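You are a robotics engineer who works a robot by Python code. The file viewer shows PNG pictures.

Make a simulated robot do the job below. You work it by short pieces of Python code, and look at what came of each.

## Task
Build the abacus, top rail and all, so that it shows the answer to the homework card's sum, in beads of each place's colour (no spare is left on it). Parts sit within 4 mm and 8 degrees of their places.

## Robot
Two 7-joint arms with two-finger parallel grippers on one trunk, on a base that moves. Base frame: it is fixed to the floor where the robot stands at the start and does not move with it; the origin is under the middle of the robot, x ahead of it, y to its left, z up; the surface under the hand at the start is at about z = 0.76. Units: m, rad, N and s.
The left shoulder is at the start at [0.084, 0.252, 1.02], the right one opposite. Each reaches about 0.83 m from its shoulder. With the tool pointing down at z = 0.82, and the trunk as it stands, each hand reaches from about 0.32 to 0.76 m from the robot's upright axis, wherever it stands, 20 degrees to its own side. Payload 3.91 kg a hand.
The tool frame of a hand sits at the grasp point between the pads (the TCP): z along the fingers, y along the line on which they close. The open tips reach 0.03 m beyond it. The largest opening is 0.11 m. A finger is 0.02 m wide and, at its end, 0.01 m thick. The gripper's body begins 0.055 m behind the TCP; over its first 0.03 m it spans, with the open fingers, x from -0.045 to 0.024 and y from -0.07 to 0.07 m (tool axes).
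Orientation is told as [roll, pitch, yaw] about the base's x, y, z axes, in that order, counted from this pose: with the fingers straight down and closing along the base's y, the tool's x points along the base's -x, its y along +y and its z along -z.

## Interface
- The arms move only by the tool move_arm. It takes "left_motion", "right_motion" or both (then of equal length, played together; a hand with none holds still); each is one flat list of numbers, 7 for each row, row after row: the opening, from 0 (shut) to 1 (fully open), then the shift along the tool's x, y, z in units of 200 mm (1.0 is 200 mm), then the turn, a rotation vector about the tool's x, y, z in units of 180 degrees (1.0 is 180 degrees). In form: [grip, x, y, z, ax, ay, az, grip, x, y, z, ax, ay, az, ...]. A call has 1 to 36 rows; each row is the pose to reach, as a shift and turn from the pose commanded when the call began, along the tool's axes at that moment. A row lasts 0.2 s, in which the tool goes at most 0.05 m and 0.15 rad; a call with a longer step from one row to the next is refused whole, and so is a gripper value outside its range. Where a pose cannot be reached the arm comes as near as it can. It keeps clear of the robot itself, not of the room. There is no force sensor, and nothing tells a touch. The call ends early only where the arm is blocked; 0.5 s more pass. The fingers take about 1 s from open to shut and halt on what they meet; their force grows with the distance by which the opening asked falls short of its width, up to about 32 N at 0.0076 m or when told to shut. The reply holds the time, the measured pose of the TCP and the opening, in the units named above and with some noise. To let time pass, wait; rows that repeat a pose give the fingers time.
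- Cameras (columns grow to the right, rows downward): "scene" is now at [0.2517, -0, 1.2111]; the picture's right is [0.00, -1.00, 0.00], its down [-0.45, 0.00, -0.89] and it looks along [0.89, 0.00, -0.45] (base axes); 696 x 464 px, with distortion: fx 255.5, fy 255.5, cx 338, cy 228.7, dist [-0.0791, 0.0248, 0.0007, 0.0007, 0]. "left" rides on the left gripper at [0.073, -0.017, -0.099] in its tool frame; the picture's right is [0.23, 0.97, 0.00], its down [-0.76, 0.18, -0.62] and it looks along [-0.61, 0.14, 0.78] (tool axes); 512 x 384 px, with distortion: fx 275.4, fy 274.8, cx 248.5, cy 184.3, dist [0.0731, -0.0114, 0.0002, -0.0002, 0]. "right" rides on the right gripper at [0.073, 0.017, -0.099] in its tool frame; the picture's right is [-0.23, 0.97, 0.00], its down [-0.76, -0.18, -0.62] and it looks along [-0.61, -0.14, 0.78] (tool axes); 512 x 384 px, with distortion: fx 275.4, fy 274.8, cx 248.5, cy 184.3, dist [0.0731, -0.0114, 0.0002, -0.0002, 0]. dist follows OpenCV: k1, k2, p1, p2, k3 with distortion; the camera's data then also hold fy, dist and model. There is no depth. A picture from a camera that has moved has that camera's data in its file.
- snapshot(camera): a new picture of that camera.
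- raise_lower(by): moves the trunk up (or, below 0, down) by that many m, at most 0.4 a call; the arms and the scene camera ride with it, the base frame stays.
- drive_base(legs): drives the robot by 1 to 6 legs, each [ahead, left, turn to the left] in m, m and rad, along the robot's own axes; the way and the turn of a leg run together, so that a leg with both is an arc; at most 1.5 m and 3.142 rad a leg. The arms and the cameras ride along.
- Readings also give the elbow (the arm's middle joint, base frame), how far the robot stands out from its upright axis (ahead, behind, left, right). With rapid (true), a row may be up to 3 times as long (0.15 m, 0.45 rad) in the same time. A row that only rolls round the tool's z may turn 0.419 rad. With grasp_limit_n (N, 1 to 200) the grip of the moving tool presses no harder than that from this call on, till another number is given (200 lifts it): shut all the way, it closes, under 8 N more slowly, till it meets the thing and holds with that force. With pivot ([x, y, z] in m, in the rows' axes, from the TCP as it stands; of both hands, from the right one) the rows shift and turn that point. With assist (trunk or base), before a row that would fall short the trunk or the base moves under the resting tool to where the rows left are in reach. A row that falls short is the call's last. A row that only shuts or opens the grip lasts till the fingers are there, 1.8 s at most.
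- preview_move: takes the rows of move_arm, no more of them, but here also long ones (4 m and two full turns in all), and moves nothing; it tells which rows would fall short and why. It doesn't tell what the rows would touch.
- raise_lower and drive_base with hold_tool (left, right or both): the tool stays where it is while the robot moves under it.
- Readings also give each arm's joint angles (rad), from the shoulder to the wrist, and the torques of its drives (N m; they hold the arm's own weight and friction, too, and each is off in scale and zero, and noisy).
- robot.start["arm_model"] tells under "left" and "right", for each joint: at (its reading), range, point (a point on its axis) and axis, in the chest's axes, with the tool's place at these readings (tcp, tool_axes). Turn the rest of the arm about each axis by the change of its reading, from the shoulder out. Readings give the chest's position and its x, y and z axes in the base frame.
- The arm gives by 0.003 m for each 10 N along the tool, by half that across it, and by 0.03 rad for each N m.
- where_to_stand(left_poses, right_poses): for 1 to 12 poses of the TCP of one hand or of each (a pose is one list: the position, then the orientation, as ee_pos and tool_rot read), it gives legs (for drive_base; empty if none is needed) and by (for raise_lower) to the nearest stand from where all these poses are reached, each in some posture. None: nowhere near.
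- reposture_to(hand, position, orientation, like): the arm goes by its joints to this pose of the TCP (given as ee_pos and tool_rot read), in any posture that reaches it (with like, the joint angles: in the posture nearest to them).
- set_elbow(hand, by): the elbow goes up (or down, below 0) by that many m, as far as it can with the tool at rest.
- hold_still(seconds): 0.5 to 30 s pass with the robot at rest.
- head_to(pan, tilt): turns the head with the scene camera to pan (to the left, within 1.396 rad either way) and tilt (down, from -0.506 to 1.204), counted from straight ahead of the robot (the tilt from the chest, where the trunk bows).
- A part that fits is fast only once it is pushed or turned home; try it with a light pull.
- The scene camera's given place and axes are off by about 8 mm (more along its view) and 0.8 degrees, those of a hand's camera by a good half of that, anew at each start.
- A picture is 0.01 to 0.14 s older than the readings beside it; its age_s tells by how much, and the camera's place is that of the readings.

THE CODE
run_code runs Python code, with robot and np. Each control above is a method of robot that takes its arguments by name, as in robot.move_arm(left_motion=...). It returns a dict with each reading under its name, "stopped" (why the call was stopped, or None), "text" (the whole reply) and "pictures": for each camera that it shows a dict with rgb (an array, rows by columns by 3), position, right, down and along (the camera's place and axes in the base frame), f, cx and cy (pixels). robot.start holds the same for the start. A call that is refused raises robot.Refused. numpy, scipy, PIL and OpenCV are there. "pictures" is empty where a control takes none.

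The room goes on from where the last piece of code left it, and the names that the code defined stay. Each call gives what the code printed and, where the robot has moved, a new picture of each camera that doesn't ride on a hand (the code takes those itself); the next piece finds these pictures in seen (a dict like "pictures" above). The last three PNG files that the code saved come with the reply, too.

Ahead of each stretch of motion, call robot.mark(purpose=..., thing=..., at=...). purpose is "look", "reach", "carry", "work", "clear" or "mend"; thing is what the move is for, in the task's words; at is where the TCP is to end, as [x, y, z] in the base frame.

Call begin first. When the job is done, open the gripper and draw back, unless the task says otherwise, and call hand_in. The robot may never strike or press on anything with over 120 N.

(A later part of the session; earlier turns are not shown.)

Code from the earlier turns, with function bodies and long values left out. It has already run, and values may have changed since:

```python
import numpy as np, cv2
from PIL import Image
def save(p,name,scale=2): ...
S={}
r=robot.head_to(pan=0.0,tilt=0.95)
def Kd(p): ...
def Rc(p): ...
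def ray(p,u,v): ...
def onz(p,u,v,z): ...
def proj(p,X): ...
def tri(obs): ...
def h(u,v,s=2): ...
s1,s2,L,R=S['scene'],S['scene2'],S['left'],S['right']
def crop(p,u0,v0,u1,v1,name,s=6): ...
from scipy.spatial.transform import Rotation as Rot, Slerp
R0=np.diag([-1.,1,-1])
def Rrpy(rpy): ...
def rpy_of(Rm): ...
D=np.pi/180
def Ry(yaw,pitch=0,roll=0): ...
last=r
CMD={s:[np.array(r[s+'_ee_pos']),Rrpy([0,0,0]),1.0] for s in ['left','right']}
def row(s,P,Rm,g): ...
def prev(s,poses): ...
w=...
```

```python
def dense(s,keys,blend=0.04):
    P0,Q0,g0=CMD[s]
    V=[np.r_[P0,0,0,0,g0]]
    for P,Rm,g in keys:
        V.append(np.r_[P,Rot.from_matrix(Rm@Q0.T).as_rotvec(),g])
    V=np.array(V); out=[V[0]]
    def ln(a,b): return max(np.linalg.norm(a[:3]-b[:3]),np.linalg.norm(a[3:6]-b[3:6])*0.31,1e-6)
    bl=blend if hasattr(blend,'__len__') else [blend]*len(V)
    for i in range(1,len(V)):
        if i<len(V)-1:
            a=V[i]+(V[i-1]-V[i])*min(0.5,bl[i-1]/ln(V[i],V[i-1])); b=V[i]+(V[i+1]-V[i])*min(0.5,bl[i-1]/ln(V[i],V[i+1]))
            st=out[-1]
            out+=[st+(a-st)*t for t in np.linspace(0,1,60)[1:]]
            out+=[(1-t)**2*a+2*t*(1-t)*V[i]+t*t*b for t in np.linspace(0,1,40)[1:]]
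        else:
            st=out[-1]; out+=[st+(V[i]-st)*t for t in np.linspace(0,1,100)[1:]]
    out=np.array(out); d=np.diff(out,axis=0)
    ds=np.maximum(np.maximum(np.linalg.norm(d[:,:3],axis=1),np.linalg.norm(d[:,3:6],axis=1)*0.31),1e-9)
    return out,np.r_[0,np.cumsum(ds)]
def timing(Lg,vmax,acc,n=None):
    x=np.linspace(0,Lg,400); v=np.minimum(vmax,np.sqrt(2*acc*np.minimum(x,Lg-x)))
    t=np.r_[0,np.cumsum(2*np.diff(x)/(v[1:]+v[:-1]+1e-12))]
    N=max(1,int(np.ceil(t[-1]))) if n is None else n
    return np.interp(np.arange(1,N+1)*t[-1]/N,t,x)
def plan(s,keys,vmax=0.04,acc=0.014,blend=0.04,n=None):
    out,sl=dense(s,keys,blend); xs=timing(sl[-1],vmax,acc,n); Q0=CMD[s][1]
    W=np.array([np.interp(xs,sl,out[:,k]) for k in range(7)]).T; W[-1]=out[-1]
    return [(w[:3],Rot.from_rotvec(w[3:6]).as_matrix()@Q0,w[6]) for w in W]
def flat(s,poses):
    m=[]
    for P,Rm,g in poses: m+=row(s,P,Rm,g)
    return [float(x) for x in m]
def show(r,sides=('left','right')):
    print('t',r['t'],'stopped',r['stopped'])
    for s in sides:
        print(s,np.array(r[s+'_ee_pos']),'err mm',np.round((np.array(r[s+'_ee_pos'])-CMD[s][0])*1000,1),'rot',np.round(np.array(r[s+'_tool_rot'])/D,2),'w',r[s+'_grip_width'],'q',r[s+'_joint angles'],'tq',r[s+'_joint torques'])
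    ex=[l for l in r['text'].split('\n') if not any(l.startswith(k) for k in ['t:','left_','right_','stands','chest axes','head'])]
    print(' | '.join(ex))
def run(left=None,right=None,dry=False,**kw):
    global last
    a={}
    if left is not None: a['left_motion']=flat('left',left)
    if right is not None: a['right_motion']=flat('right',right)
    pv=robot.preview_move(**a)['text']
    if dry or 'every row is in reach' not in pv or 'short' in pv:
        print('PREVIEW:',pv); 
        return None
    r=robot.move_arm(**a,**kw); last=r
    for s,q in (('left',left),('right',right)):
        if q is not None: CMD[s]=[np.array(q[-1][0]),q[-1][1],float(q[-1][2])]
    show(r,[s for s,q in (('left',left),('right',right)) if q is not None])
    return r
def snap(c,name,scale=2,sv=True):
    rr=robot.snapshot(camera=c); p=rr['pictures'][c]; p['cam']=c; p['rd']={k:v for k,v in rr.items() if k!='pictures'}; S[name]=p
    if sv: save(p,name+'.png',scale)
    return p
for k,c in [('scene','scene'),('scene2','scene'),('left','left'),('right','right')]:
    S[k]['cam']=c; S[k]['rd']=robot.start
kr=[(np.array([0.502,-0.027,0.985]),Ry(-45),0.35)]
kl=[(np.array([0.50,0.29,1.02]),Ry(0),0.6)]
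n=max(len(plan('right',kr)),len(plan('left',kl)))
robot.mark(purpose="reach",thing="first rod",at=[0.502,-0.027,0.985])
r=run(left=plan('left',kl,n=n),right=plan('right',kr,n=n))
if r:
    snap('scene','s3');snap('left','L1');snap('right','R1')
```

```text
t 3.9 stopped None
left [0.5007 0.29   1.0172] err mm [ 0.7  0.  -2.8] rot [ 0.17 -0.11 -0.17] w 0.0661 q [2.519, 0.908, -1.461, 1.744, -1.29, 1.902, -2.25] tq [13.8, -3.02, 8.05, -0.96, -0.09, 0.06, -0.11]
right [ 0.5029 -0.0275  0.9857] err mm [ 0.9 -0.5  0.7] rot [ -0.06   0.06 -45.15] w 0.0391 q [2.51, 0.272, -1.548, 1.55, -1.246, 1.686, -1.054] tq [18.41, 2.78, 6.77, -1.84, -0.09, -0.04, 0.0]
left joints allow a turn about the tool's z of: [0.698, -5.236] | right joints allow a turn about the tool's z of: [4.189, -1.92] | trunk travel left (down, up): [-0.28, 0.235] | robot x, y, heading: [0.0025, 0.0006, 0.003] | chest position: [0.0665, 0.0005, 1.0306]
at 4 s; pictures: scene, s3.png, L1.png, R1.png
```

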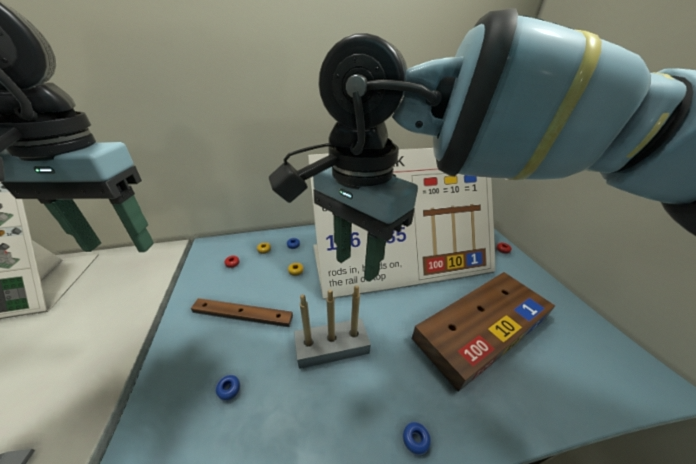

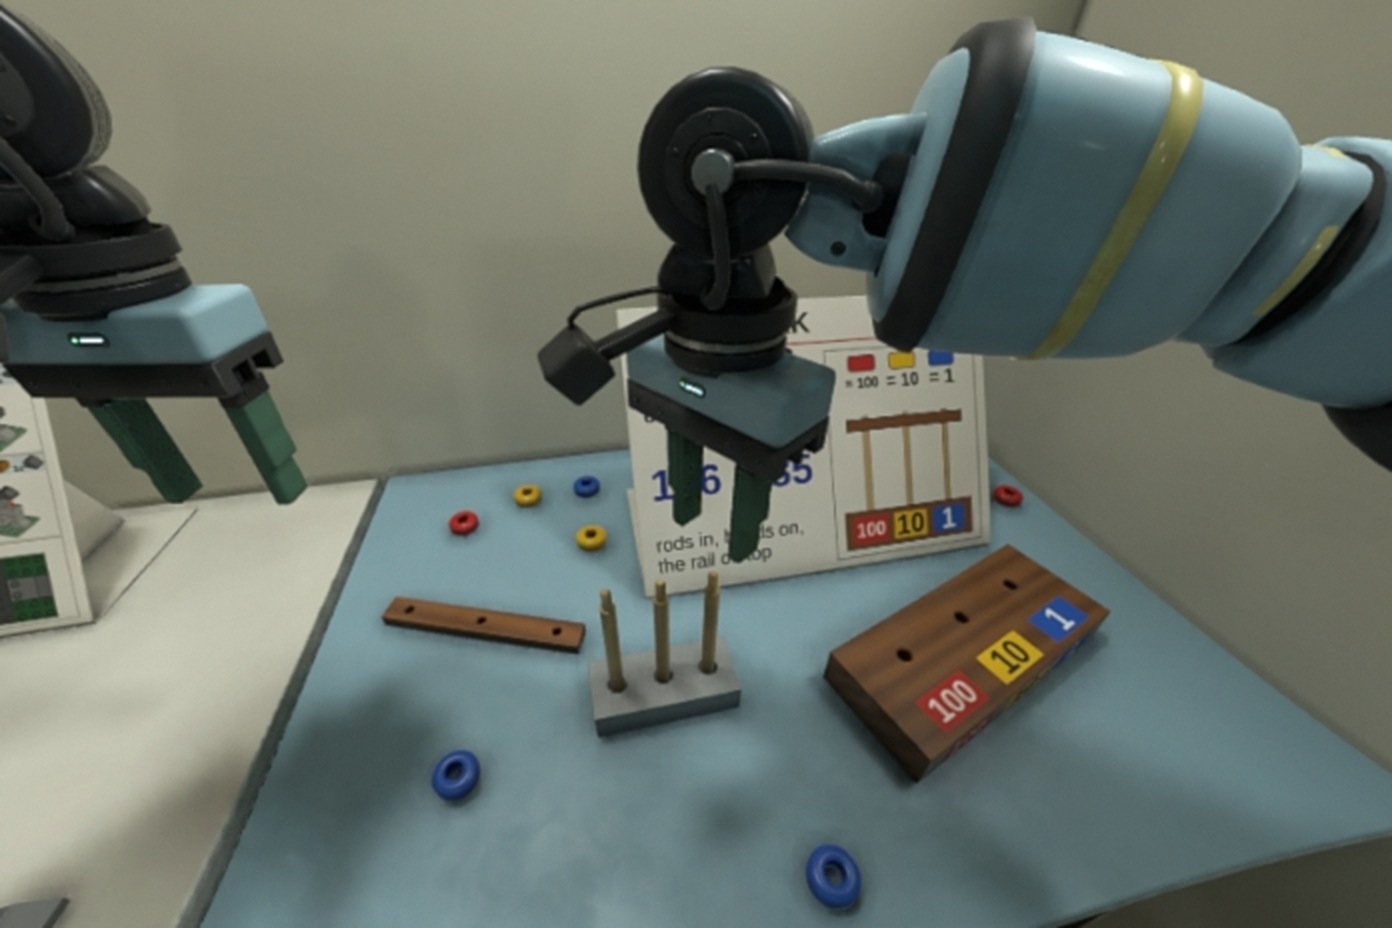

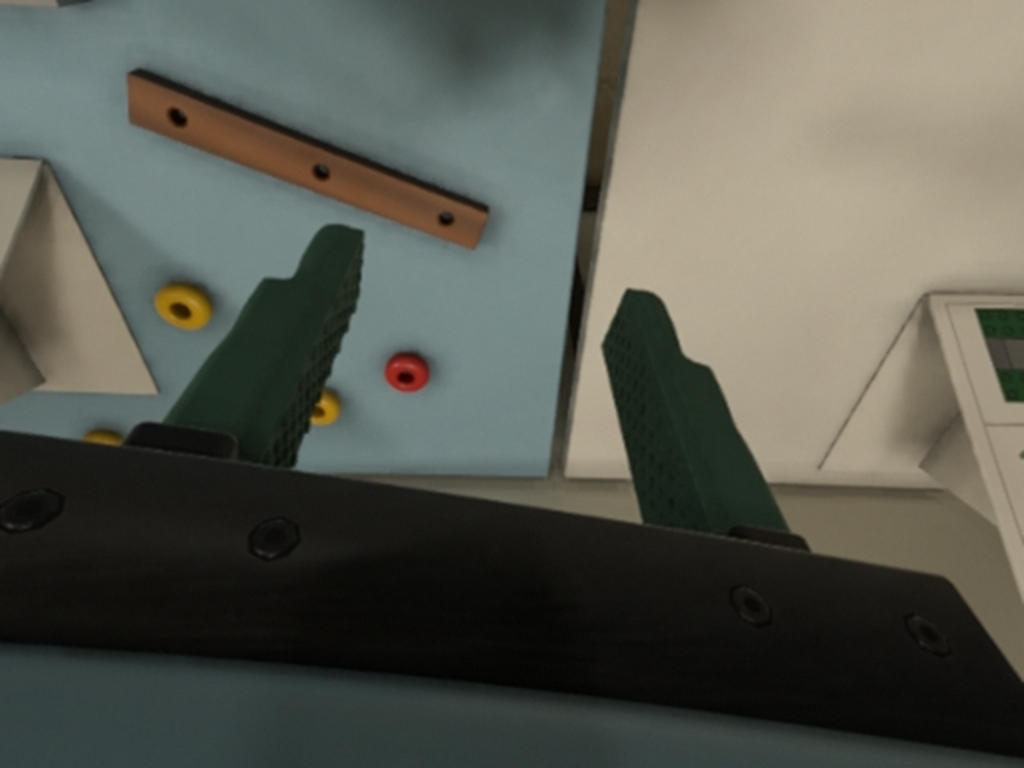

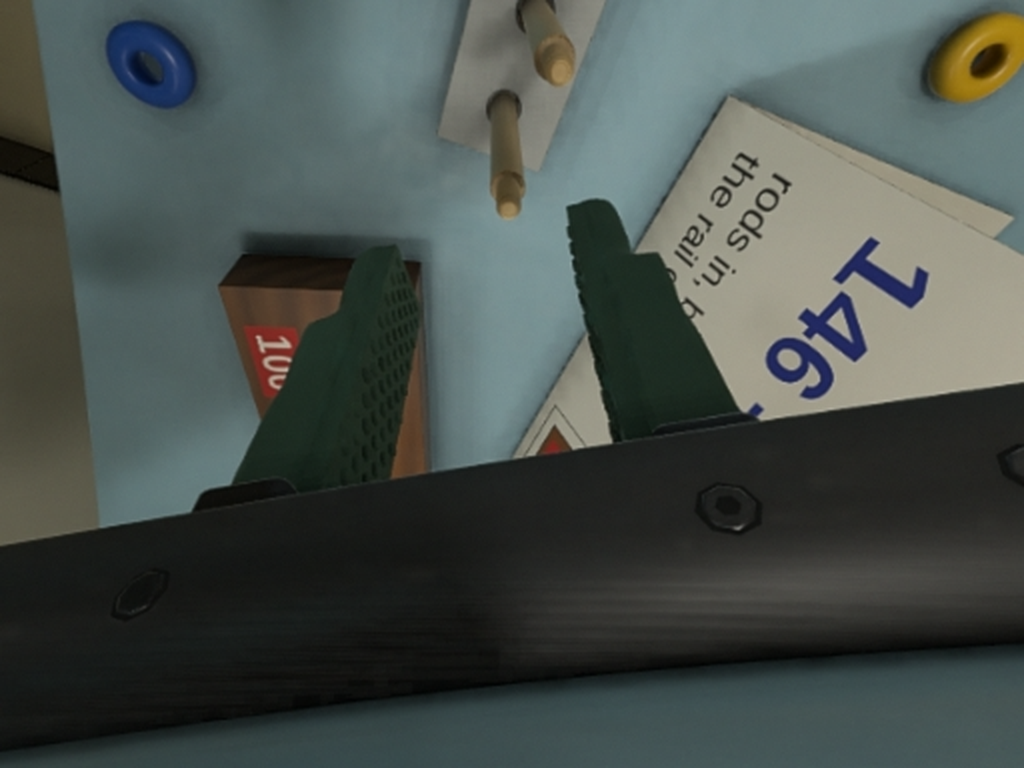

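```python
L1,R1,s3=S['L1'],S['R1'],S['s3']
print('yellow3',onz(L1,*h(103,441),0.78), 'backleg',onz(L1,*h(158,393),0.768),'front',onz(L1,*h(45,160),0.768))
print('far edge',onz(L1,*h(300,472),0.768),onz(L1,*h(548,477),0.768))
robot.mark(purpose="look", thing="beads near the table's front edge", at=[0.502,-0.027,0.985])
r=robot.head_to(pan=0.0,tilt=0.95)
print(r['head pan, tilt'],r['text'].split('\n')[-1])
p=snap('scene','s4')
crop(L1,0,150,200,260,'a.png',6)
```

```text
yellow3 [0.8444 0.025  0.78  ] backleg [0.7897 0.069  0.768 ] front [0.6051 0.034  0.768 ]
far edge [0.8671 0.1817 0.768 ] [0.8231 0.4143 0.768 ]
[0.0, 0.951] head pan, tilt: [0.0, 0.951]
at 5 s; pictures: scene, s4.png, a.png
```

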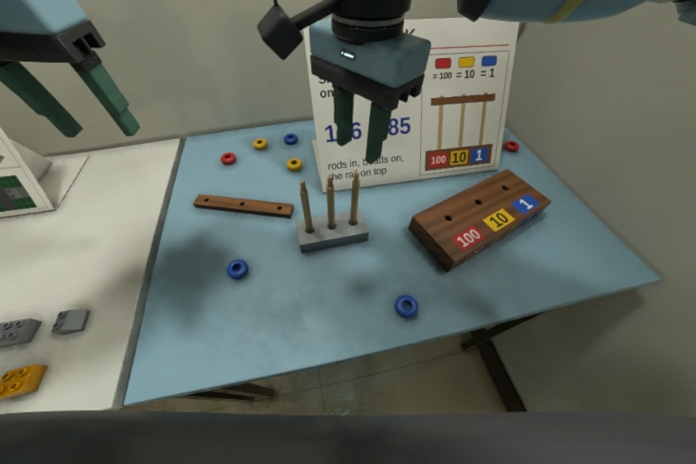

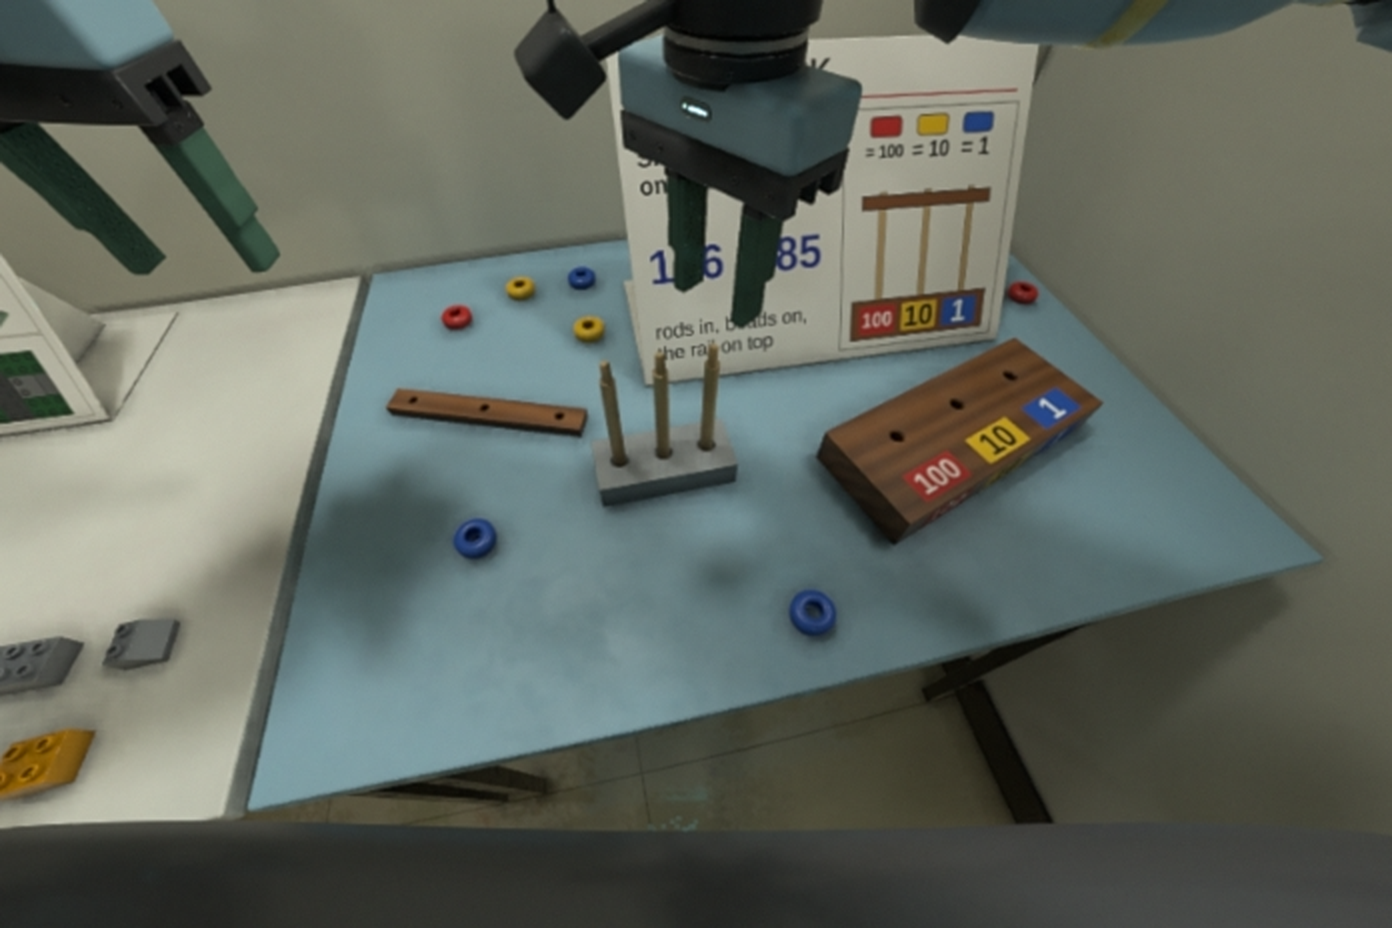

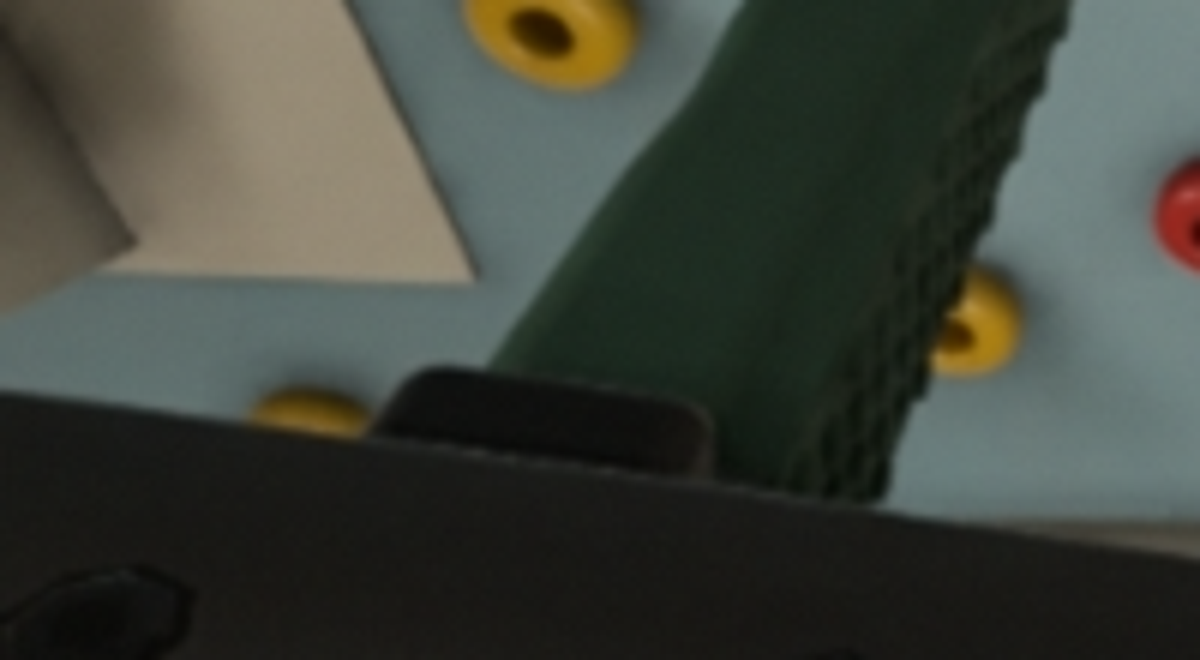

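```python
from scipy.optimize import least_squares
CAL={c:np.zeros(6) for c in ['scene','left','right']}
def cor(p,cal=None):
    x=(cal or CAL)[p['cam']]; Rn=Rc(p); Rt=Rn@Rot.from_rotvec(x[3:]).as_matrix()
    q=dict(p); q['position']=np.array(p['position'])+Rn@x[:3]; q['right'],q['down'],q['along']=Rt.T
    return q
def fproj(p,X):
    c=(np.atleast_2d(X)-p['position'])@Rc(p); z=np.maximum(c[:,2],1e-4); x=c[:,0]/z;y=c[:,1]/z
    k1,k2,p1,p2,k3=p['dist']; r2=x*x+y*y; f=1+k1*r2+k2*r2*r2
    u=p['f']*(x*f+2*p1*x*y+p2*(r2+2*x*x))+p['cx']; v=p['fy']*(y*f+p1*(r2+2*y*y)+2*p2*x*y)+p['cy']
    bad=(c[:,2]<1e-3)|(r2>(4.0 if p['f']<260 else 2.2)); u[bad]=-1e3
    return np.c_[u,v]
def ortho(p,O,eu,ev,n,res,m=None):
    m=m or n
    a=(np.arange(n)-(n-1)/2)*res; b=(np.arange(m)-(m-1)/2)*res; A,B=np.meshgrid(a,b)
    X=np.array(O)+A.reshape(-1,1)*eu+B.reshape(-1,1)*ev
    uv=fproj(p,X).astype(np.float32)
    H,W=p['rgb'].shape[:2]
    ok=((uv[:,0]>1)&(uv[:,0]<W-2)&(uv[:,1]>1)&(uv[:,1]<H-2)).reshape(m,n)
    return cv2.remap(p['rgb'].astype(np.float32),uv[:,0].reshape(m,n),uv[:,1].reshape(m,n),cv2.INTER_CUBIC),ok
def onplane(p,u,v,O,N):
    o,w=ray(p,u,v); return o+w*((np.array(O)-o)@N)/(w@N)
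ex,ey,ez=np.eye(3)
# card plane
A=np.array([0.606,0.032,0.768]);B=np.array([0.681,-0.37,0.768])
o,w=ray(s3,*h(617,308)); 
T=o+w*(0.698-o[0])/w[0]; print(T)
cu=(B-A)/np.linalg.norm(B-A); cv_=(A-T)-cu*((A-T)@cu); cv_/=np.linalg.norm(cv_)
ims=[]
for k in ['scene','s3','s4','left','right','R1']:
    im,ok=ortho(S[k],(A+B)/2-cv_*0.14,cu,cv_,460,0.001,320); ims.append(np.clip(im,0,255).astype(np.uint8))
Image.fromarray(np.vstack([np.hstack(ims[:3]),np.hstack(ims[3:])])).save('a.png')
ims=[]
for k in ['s3','s4','left','right','R1','L1']:
    im,ok=ortho(S[k],[0.52,-0.05,0.80],-ey,-ex,800,0.001,400); ims.append(np.clip(im,0,255).astype(np.uint8))
Image.fromarray(np.vstack([np.hstack(ims[:2]),np.hstack(ims[2:4]),np.hstack(ims[4:])])).save('b.png')
```

```text
[0.698  0.0534 1.0501]
at 5 s; pictures: a.png, b.png
```

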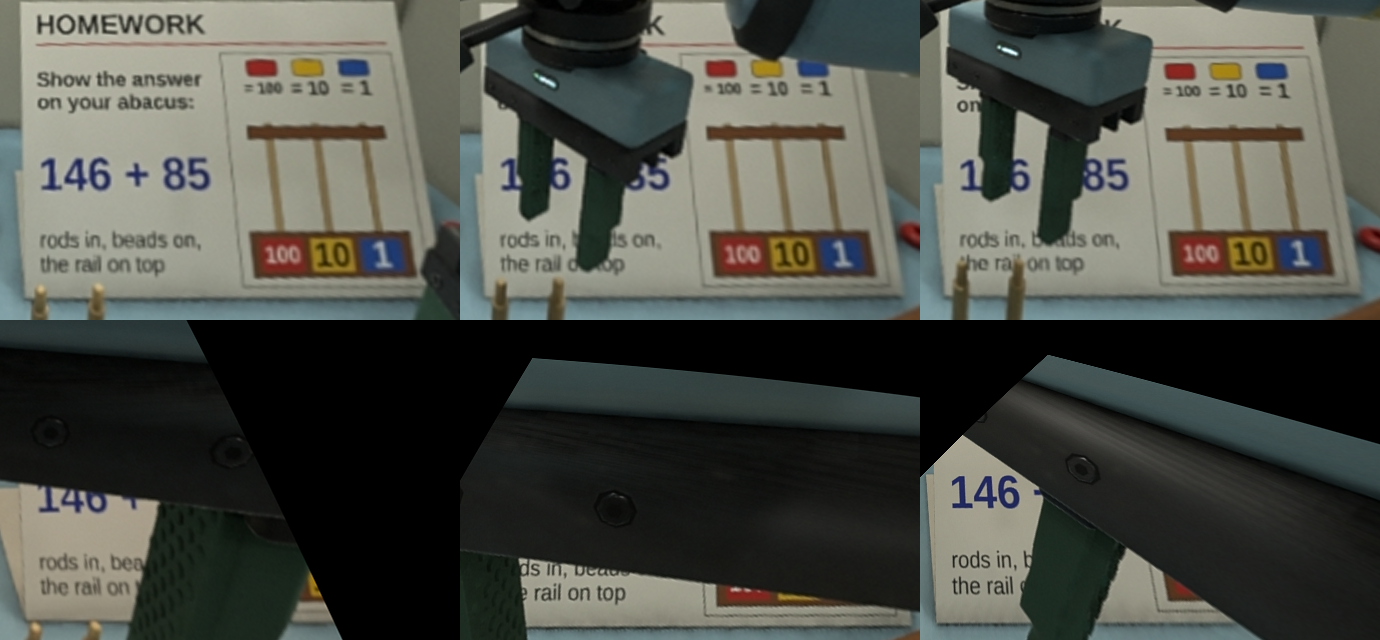

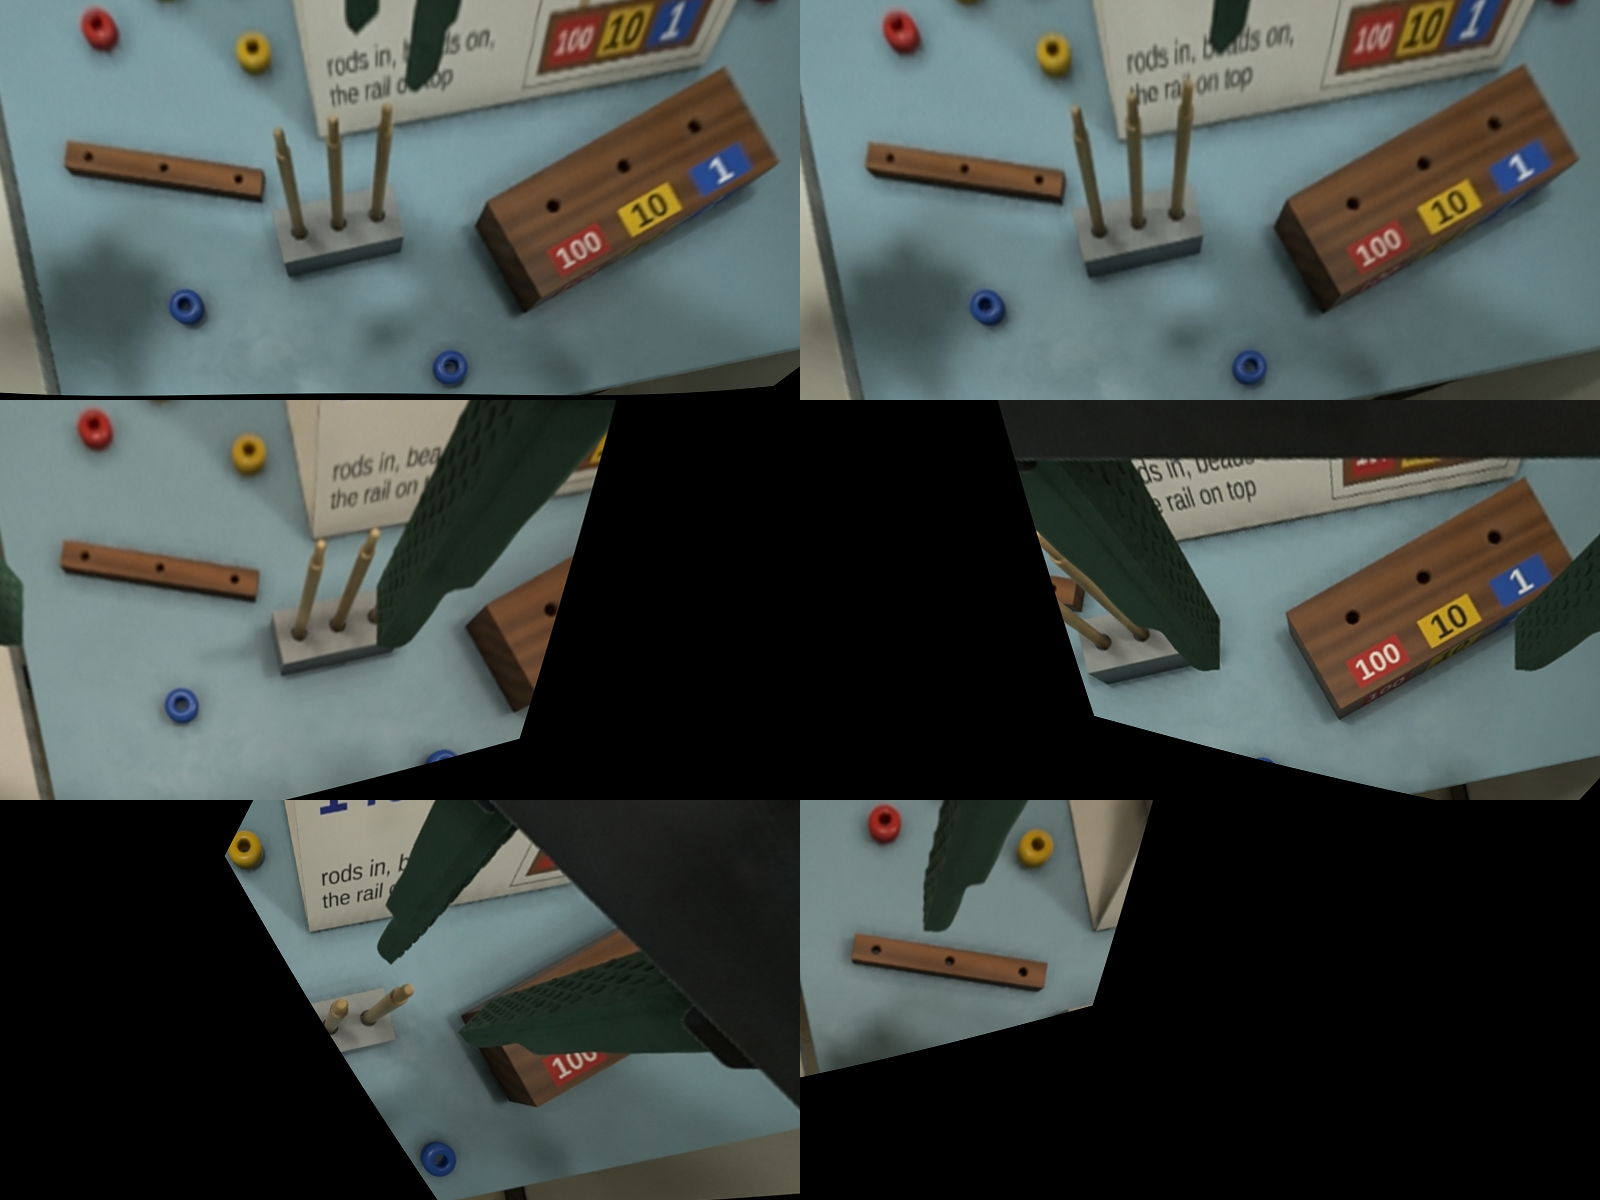

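```python
FEAT={}   # name -> dict(ref, uv, X, eu, ev, size, grp)
OBS={}    # (name,view) -> (u,v,sigma)
def addfeat(name,ref,X,eu,ev,size,grp):
    FEAT[name]=dict(ref=ref,uv=fproj(cor(S[ref]),X)[0],X=np.array(X,float),eu=eu,ev=ev,size=size,grp=grp)
Oc=(A+B)/2-cv_*0.14
for i,(a,b) in enumerate([(48,175),(72,175),(98,175),(55,240),(88,240),(120,240),(52,265),(85,265),(115,265),(147,265),(150,240),(252,277),(280,268),(305,268),(355,268),(400,268),(260,75),(353,75),(60,25),(190,25),(262,133),(372,133),(185,175)]):
    addfeat('card%d'%i,'scene',Oc+cu*(a-229.5)*.001+cv_*(b-159.5)*.001,cu,cv_,0.028,'card')
def topX(a,b,z=0.80): return np.array([0.52-(b-199.5)*.001,-0.05-(a-399.5)*.001,z])
for nme,(a,b),sz in [('h100',(552,217),.022),('h10',(623,177),.022),('h1',(694,137),.022),('l100a',(564,268),.026),('l100b',(590,252),.026),('l10a',(638,225),.026),('l10b',(660,212),.026),('l1',(719,178),.026)]:
    addfeat(nme,'right',topX(a,b),-ey,-ex,sz,'base')
for nme,(u,v) in [('railR',(443,320)),('railM',(523,346)),('railL',(599,370))]:
    addfeat(nme,'left',onz(L,*h(u,v),0.782),-ey,-ex,0.018,'rail')
def gray(im): return im@np.array([.33,.34,.33],np.float32)
def pxsize(p,X,eu,ev):
    J=np.array([fproj(p,X+eu*1e-3)[0]-fproj(p,X)[0],fproj(p,X+ev*1e-3)[0]-fproj(p,X)[0]]).T*1e3
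    return J
def blurJ(im,Jo,res,s=0.9):
    Ji=np.linalg.inv(Jo); C=Ji@Ji.T*s*s/res**2+np.eye(2)*0.2
    k=int(min(15,np.ceil(2.5*np.sqrt(C.diagonal().max())))); a=np.arange(-k,k+1);Aa,Bb=np.meshgrid(a,a); Ci=np.linalg.inv(C)
    Kk=np.exp(-.5*(Ci[0,0]*Aa*Aa+2*Ci[0,1]*Aa*Bb+Ci[1,1]*Bb*Bb)); return cv2.filter2D(im,-1,(Kk/Kk.sum()).astype(np.float32))
def match(name,view,search=0.012,thr=0.9,res=0.0005):
    F=FEAT[name]; pr=cor(S[F['ref']]); p=cor(S[view]); N=np.cross(F['eu'],F['ev'])
    X=onplane(pr,*F['uv'],F['X'],N)
    if view==F['ref']: return (*F['uv'],1.0)
    n=int(F['size']/res)|1; m=int(search/res); pad=10
    t,_=ortho(pr,X,F['eu'],F['ev'],n+2*pad,res); im,ok=ortho(p,X,F['eu'],F['ev'],n+2*m+2*pad,res)
    if not ok[m+pad:-m-pad,m+pad:-m-pad].all(): return None
    try:
        t=blurJ(gray(t),pxsize(p,X,F['eu'],F['ev']),res)[pad:-pad,pad:-pad]; im=blurJ(gray(im),pxsize(pr,X,F['eu'],F['ev']),res)[pad:-pad,pad:-pad]
    except Exception: return None
    c=cv2.matchTemplate(im,t,cv2.TM_CCOEFF_NORMED); j,i=np.unravel_index(c.argmax(),c.shape)
    if c[j,i]<thr or min(i,j)<1 or max(i,j)>2*m-1: return None
    g=np.array([c[j,i+1]-c[j,i-1],c[j+1,i]-c[j-1,i]])/2; hxy=(c[j+1,i+1]+c[j-1,i-1]-c[j+1,i-1]-c[j-1,i+1])/4
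    Hh=np.array([[c[j,i+1]+c[j,i-1]-2*c[j,i],hxy],[hxy,c[j+1,i]+c[j-1,i]-2*c[j,i]]]); d=-np.linalg.solve(Hh,g)
    if abs(d).max()>1.5: return None
    Y=X+F['eu']*(i+d[0]-m)*res+F['ev']*(j+d[1]-m)*res
    return (*fproj(p,Y)[0],c[j,i])
def matchall(views,search=0.012,thr=0.93,grps=None):
    for nme,F in FEAT.items():
        if F.get('ref') is None or (grps and F['grp'] not in grps): continue
        for v in views:
            mm=match(nme,v,search,thr)
            if mm: OBS[(nme,v)]=(mm[0],mm[1],0.2 if F['grp']!='rail' else 0.4)
            else: OBS.pop((nme,v),None)
def manual(name,lst,sig=0.6,s=2):
    ob=[(cor(S[v]),*h(a,b,s)) for v,a,b in lst]
    for v,a,b in lst: OBS[(name,v)]=(*h(a,b,s),sig)
    if name not in FEAT: FEAT[name]=dict(ref=None,X=tri(ob)[0],grp='m')
VIEWS=['scene','scene2','s3','s4','left','L1','right','R1']
matchall(VIEWS)
for nme in FEAT: print(nme,[v for (a,v) in OBS if a==nme])
manual('y1',[('s3',591,536),('s4',589,327),('left',408,419),('L1',183,306),('R1',981,58)],1.0)
manual('b1',[('s3',455,774),('s4',475,538),('left',543,192)],1.0)
manual('b2',[('s3',834,877),('s4',813,612),('R1',151,64)],1.0)
manual('r1',[('s3',464,522),('s4',457,317),('left',549,459),('L1',407,372)],1.0)
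manual('rodR',[('s3',712,575),('s4',713,347),('R1',508,208)],1.0)
manual('rodM',[('s3',660,584),('left',275,331),('R1',561,72)],1.0)
manual('cardBL',[('s3',647,598),('s4',646,385),('left',347,338),('L1',44,160),('R1',729,96)],0.7)
VOFF={}
def BA(verbose=True):
    names=[n for n in FEAT if sum(1 for (a,v) in OBS if a==n)>=2]; idx={n:i for i,n in enumerate(names)}
    views=sorted({v for (a,v) in OBS if a in idx}); cams=['scene','left','right']
    byv={v:[(idx[a],*OBS[(a,w)]) for (a,w) in OBS if w==v and a in idx] for v in views}; byv={v:np.array(x) for v,x in byv.items()}
    nb=18+6*len(views)
    x0=np.r_[np.concatenate([CAL[c] for c in cams]),np.zeros(6*len(views)),np.concatenate([FEAT[n]['X'] for n in names])]
    sg=np.r_[[.006]*3,[.8*D*.7]*3,[.004]*3,[.45*D*.8]*3,[.004]*3,[.45*D*.8]*3,np.tile([.0003]*3+[.0006]*3,len(views))]
    def f(x,det=False):
        X=x[nb:].reshape(-1,3); out=[];dd={}
        for k,v in enumerate(views):
            c=S[v]['cam']; p=cor(S[v],{c:x[6*cams.index(c):6*cams.index(c)+6]+x[18+6*k:24+6*k]}); o=byv[v]
            e=fproj(p,X[o[:,0].astype(int)])-o[:,1:3]; dd[v]=e; out.append((e/o[:,3:4]).ravel())
        if det: return dd
        out.append(x[:nb]/sg)
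        for gname in ['base','rail']:
            z=np.array([X[idx[n],2] for n in names if FEAT[n]['grp']==gname])
            if len(z): out.append((z-z.mean())/0.0002)
        for fn in EXTRA: out.append(fn({c:x[6*i:6*i+6] for i,c in enumerate(cams)},{n:X[idx[n]] for n in names}))
        return np.concatenate(out)
    sol=least_squares(f,x0,loss='soft_l1',f_scale=2.0,x_scale=1e-3,max_nfev=40)
    for i,c in enumerate(cams): CAL[c]=sol.x[6*i:6*i+6]
    for k,v in enumerate(views): VOFF[v]=sol.x[18+6*k:24+6*k]
    for n in names: FEAT[n]['X']=sol.x[nb:].reshape(-1,3)[idx[n]]
    cov=np.linalg.pinv(sol.jac.T@sol.jac); sd=np.sqrt(cov.diagonal())
    if verbose:
        for i,c in enumerate(cams): print(c,np.round(CAL[c][:3]*1e3,1),np.round(CAL[c][3:]/D,2),'+-',np.round(sd[6*i:6*i+3]*1e3,1),np.round(sd[6*i+3:6*i+6]/D,2))
        dd=f(sol.x,True)
        for v in views: print(v,len(dd[v]),'rms',np.round(np.sqrt((dd[v]**2).mean()),2),'off',np.round(VOFF[v][:3]*1e3,1),np.round(VOFF[v][3:]/D,2),[(names[int(byv[v][j,0])],np.round(dd[v][j],1).tolist()) for j in range(len(dd[v])) if np.linalg.norm(dd[v][j])>3*byv[v][j,3]])
        for n in names:
            if FEAT[n]['grp']!='card': print(n,FEAT[n]['X'],np.round(sd[nb+3*idx[n]:nb+3*idx[n]+3]*1e3,1))
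EXTRA=[]
BA(False)
Pc=np.array([FEAT[n]['X'] for n in FEAT if FEAT[n]['grp']=='card' and any((n,v) in OBS for v in ['left','right','R1'])]); Nn=np.linalg.svd(Pc-Pc.mean(0))[2][2]; print('card normal',Nn,np.cross(cu,cv_),Pc.mean(0))
matchall(VIEWS,search=0.004,thr=0.95); BA()
```

```text
card0 ['scene', 'scene2', 'R1']
card1 ['scene', 'scene2', 'R1']
card2 ['scene', 'scene2', 'R1']
card3 ['scene', 'scene2', 's3', 's4', 'left', 'R1']
card4 ['scene', 'scene2', 's3', 's4', 'left', 'R1']
card5 ['scene', 'scene2', 'left']
card6 ['scene', 'scene2', 's3', 'left', 'R1']
card7 ['scene', 'scene2', 's3', 'left', 'right', 'R1']
card8 ['scene', 'scene2', 'left', 'right']
card9 ['scene', 'scene2', 's4', 'right']
card10 ['scene', 'scene2']
card11 ['scene', 'scene2', 's3', 's4', 'right', 'R1']
card12 ['scene', 'scene2', 's3', 's4']
card13 ['scene', 'scene2', 's3', 's4']
card14 ['scene', 'scene2', 's3', 's4']
card15 ['scene', 'scene2', 's3', 's4']
card16 ['scene', 'scene2', 's3', 's4']
card17 ['scene', 'scene2', 's3', 's4']
card18 ['scene', 'scene2']
card19 ['scene', 'scene2']
card20 ['scene', 'scene2', 's3', 's4']
card21 ['scene', 'scene2', 's3', 's4']
card22 ['scene', 'scene2', 's4']
h100 ['scene', 'scene2', 's3', 'right']
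h10 ['s3', 'right']
h1 ['s3', 'right']
l100a ['scene', 'scene2', 's3', 'right', 'R1']
l100b ['scene', 'scene2', 's3', 'right']
l10a ['scene2', 's3', 'right']
l10b ['scene', 'scene2', 's3', 'right']
l1 ['scene', 'scene2', 's3', 'right']
railR ['scene', 'scene2', 's3', 's4', 'left', 'L1']
railM ['s3', 's4', 'left', 'L1']
railL ['scene', 'scene2', 's3', 's4', 'left', 'L1']
card normal [ 0.8465  0.1652 -0.5061] [ 0.9323  0.1739 -0.3172] [ 0.6524 -0.0433  0.8169]
scene [3.3 4.2 3.2] [ 0.22 -0.11  0.14] +- [1.4 1.1 1.1] [0.18 0.11 0.09]
left [ 2.5 -1.2  1.9] [-0.18 -0.34 -0.33] +- [2.1 2.3 1.6] [0.2  0.19 0.15]
right [-0.1  4.1 12.7] [-0.37  0.32  0.21] +- [1.3 1.6 1.3] [0.14 0.17 0.11]
L1 6 rms 0.21 off [ 0.1 -0.   0. ] [-0.    0.01 -0.  ] []
R1 14 rms 0.14 off [-0.1  0.   0.1] [-0. -0.  0.] []
left 14 rms 0.15 off [-0.1  0.  -0. ] [-0.   -0.01 -0.  ] []
right 12 rms 0.05 off [ 0.1  0.  -0. ] [-0.    0.01 -0.  ] []
s3 31 rms 0.13 off [ 0.  0. -0.] [-0.  0.  0.] []
s4 31 rms 0.13 off [-0.1  0.  -0.1] [-0.01 -0.01 -0.  ] []
scene 30 rms 0.05 off [ 0.1 -0.   0.1] [ 0.01  0.01 -0.  ] []
scene2 31 rms 0.04 off [ 0. -0.  0.] [0. 0. 0.] []
h100 [ 0.5119 -0.2026  0.8006] [0.8 0.8 2.4]
h10 [ 0.551  -0.2721  0.8006] [0.9 0.8 2.4]
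h1 [ 0.5901 -0.3416  0.8006] [1.  0.9 2.4]
l100a [ 0.4617 -0.2145  0.8006] [0.8 0.8 2.4]
l100b [ 0.4774 -0.2399  0.8006] [0.8 0.8 2.4]
l10a [ 0.5037 -0.2868  0.8006] [0.9 0.9 2.4]
l10b [ 0.5165 -0.3083  0.8006] [0.9 0.9 2.4]
l1 [ 0.5499 -0.366   0.8006] [0.9 0.9 2.4]
railR [0.5593 0.1153 0.7744] [1.3 1.2 2.4]
railM [0.5709 0.1943 0.7744] [1.5 1.3 2.4]
railL [0.5819 0.2745 0.7744] [1.6 1.4 2.4]
y1 [0.695  0.1004 0.7725] [2.1 1.2 3. ]
b1 [0.4255 0.1723 0.7694] [3.4 2.9 7.7]
b2 [ 0.3604 -0.1092  0.7677] [1.2 1.3 3.1]
r1 [0.7226 0.2651 0.7693] [4.  2.  4.5]
rodR [ 0.5103 -0.0293  0.9076] [1.4 1.2 2.7]
rodM [0.5023 0.0099 0.9071] [1.3 1.1 3. ]
cardBL [0.6098 0.0302 0.7637] [1.4 1.1 2.6]
at 5 s; pictures: none, as the robot has not moved
```

```python
def rawmount(p):
    s=p['cam']; P=np.array(p['rd'][s+'_ee_pos']); Q=Rrpy(p['rd'][s+'_tool_rot'])
    return Q.T@(np.array(p['position'])-P), Q.T@Rc(p)
MNT={}
def updmount(verbose=False):
    for s in ['left','right']:
        ms=[rawmount(p) for p in S.values() if p['cam']==s]
        MNT[s]=(np.mean([m[0] for m in ms],0),Rot.from_matrix([m[1] for m in ms]).mean().as_matrix())
        if verbose:
            for m in ms: print(s,np.round(m[0]*1e3,2),np.round(Rot.from_matrix(m[1]).as_euler('ZYZ',degrees=True),2))
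updmount(True)
def toolpose(p):
    t,Rm=MNT[p['cam']]; Q=Rc(p)@Rm.T; return np.array(p['position'])-Q@t,Q
def toolcam(p,cal=None):
    t,Rm=MNT[p['cam']]; q=dict(p); q['position']=t; q['right'],q['down'],q['along']=Rm.T; return cor(q,cal)
def overlay(p,polys,box,s=6,name=None,pts=None):
    u0,v0,u1,v1=box; im=np.array(Image.fromarray(p['rgb']).crop(box).resize(((u1-u0)*s,(v1-v0)*s),Image.BICUBIC))
    im=np.clip((im/255.)**0.7*255,0,255).astype(np.uint8)
    for uv,col in polys:
        q=((uv-[u0,v0]+.5)*s-.5); cv2.polylines(im,[np.round(q*16).astype(np.int32)],False,col,1,cv2.LINE_AA,4)
    for uv,col in (pts or []):
        q=((np.array(uv)-[u0,v0]+.5)*s-.5); cv2.drawMarker(im,tuple(int(round(x)) for x in q),col,cv2.MARKER_CROSS,10,1)
    if name: Image.fromarray(im).save(name)
    return im
def fing(w):
    o=[]
    for sg in (-1,1):
        y=sg*w/2; y2=sg*(w/2+.01)
        o.append(np.array([[.01,y,-.03],[.01,y,.03],[-.01,y,.03],[-.01,y,-.03]])); o.append(np.array([[.01,y,.03],[.01,y2,.03],[.01,y2,0.01]]))
    return o
Z={c:np.zeros(6) for c in CAL}
for k,nm,box,sc in [('R1','a.png',(130,80,370,260),6),('right','b.png',(60,60,440,260),4),('L1','c.png',(110,90,390,270),5)]:
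    p=S[k]; w=p['rd'][p['cam']+'_grip_width']
    overlay(p,[(fproj(toolcam(p,Z),f),(255,0,0)) for f in fing(w)]+[(fproj(toolcam(p),f),(255,255,0)) for f in fing(w)],box,sc,nm)
```

```text
Traceback (most recent call last):
  File "code10", line 12, in <module>
    updmount(True)
    ~~~~~~~~^^^^^^
  File "code10", line 8, in updmount
    ms=[rawmount(p) for p in S.values() if p['cam']==s]
        ~~~~~~~~^^^
  File "code10", line 3, in rawmount
    s=p['cam']; P=np.array(p['rd'][s+'_ee_pos']); Q=Rrpy(p['rd'][s+'_tool_rot'])
                           ~~~~~~~^^^^^^^^^^^^^
KeyError: 'left_ee_pos'
at 5 s; pictures: none, as the robot has not moved
```

```python
print(S['R1']['rd'])
for k in ['s3','L1','R1','s4']: S[k]['rd']={a:b for a,b in last.items() if a!='pictures'}
def snap(c,name,scale=2,sv=True):
    rr=robot.snapshot(camera=c); p=rr['pictures'][c]; p['cam']=c; p['rd']={k:v for k,v in last.items() if k!='pictures'}; S[name]=p
    if sv: save(p,name+'.png',scale)
    return p
updmount(True)
def toolpose(p):
    t,Rm=MNT[p['cam']]; Q=Rc(p)@Rm.T; return np.array(p['position'])-Q@t,Q
def toolcam(p,cal=None):
    t,Rm=MNT[p['cam']]; q=dict(p); q['position']=t; q['right'],q['down'],q['along']=Rm.T; return cor(q,cal)
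def overlay(p,polys,box,s=6,name=None,pts=None):
    u0,v0,u1,v1=box; im=np.array(Image.fromarray(p['rgb']).crop(box).resize(((u1-u0)*s,(v1-v0)*s),Image.BICUBIC))
    im=np.clip((im/255.)**0.7*255,0,255).astype(np.uint8)
    for uv,col in polys:
        q=((uv-[u0,v0]+.5)*s-.5); cv2.polylines(im,[np.round(q*16).astype(np.int32)],False,col,1,cv2.LINE_AA,4)
    for uv,col in (pts or []):
        q=((np.array(uv)-[u0,v0]+.5)*s-.5); cv2.drawMarker(im,tuple(int(round(x)) for x in q),col,cv2.MARKER_CROSS,10,1)
    if name: Image.fromarray(im).save(name)
    return im
def fing(w):
    o=[]
    for sg in (-1,1):
        y=sg*w/2; y2=sg*(w/2+.01)
        o.append(np.array([[.01,y,-.03],[.01,y,.03],[-.01,y,.03],[-.01,y,-.03]])); o.append(np.array([[.01,y,.03],[.01,y2,.03],[.01,y2,0.01]]))
    return o
Z={c:np.zeros(6) for c in CAL}
for k,nm,box,sc in [('R1','a.png',(130,80,370,260),6),('right','b.png',(60,60,440,260),4),('L1','c.png',(110,90,390,270),5)]:
    p=S[k]; w=p['rd'][p['cam']+'_grip_width']
    overlay(p,[(fproj(toolcam(p,Z),f),(255,0,0)) for f in fing(w)]+[(fproj(toolcam(p),f),(255,255,0)) for f in fing(w)],box,sc,nm)
```

```text
{'stopped': None, 'text': 'taken', 'taken': ''}
left [ 73.32 -17.33 -99.5 ] [166.8   38.59 -89.81]
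left [  73.34  -17.61 -102.2 ] [166.9   38.72 -90.01]
right [ 73.12  16.63 -98.49] [-167.11   38.45  -89.82]
right [ 73.97  17.67 -98.74] [-167.2    38.48  -89.79]
at 5 s; pictures: a.png, b.png, c.png
```

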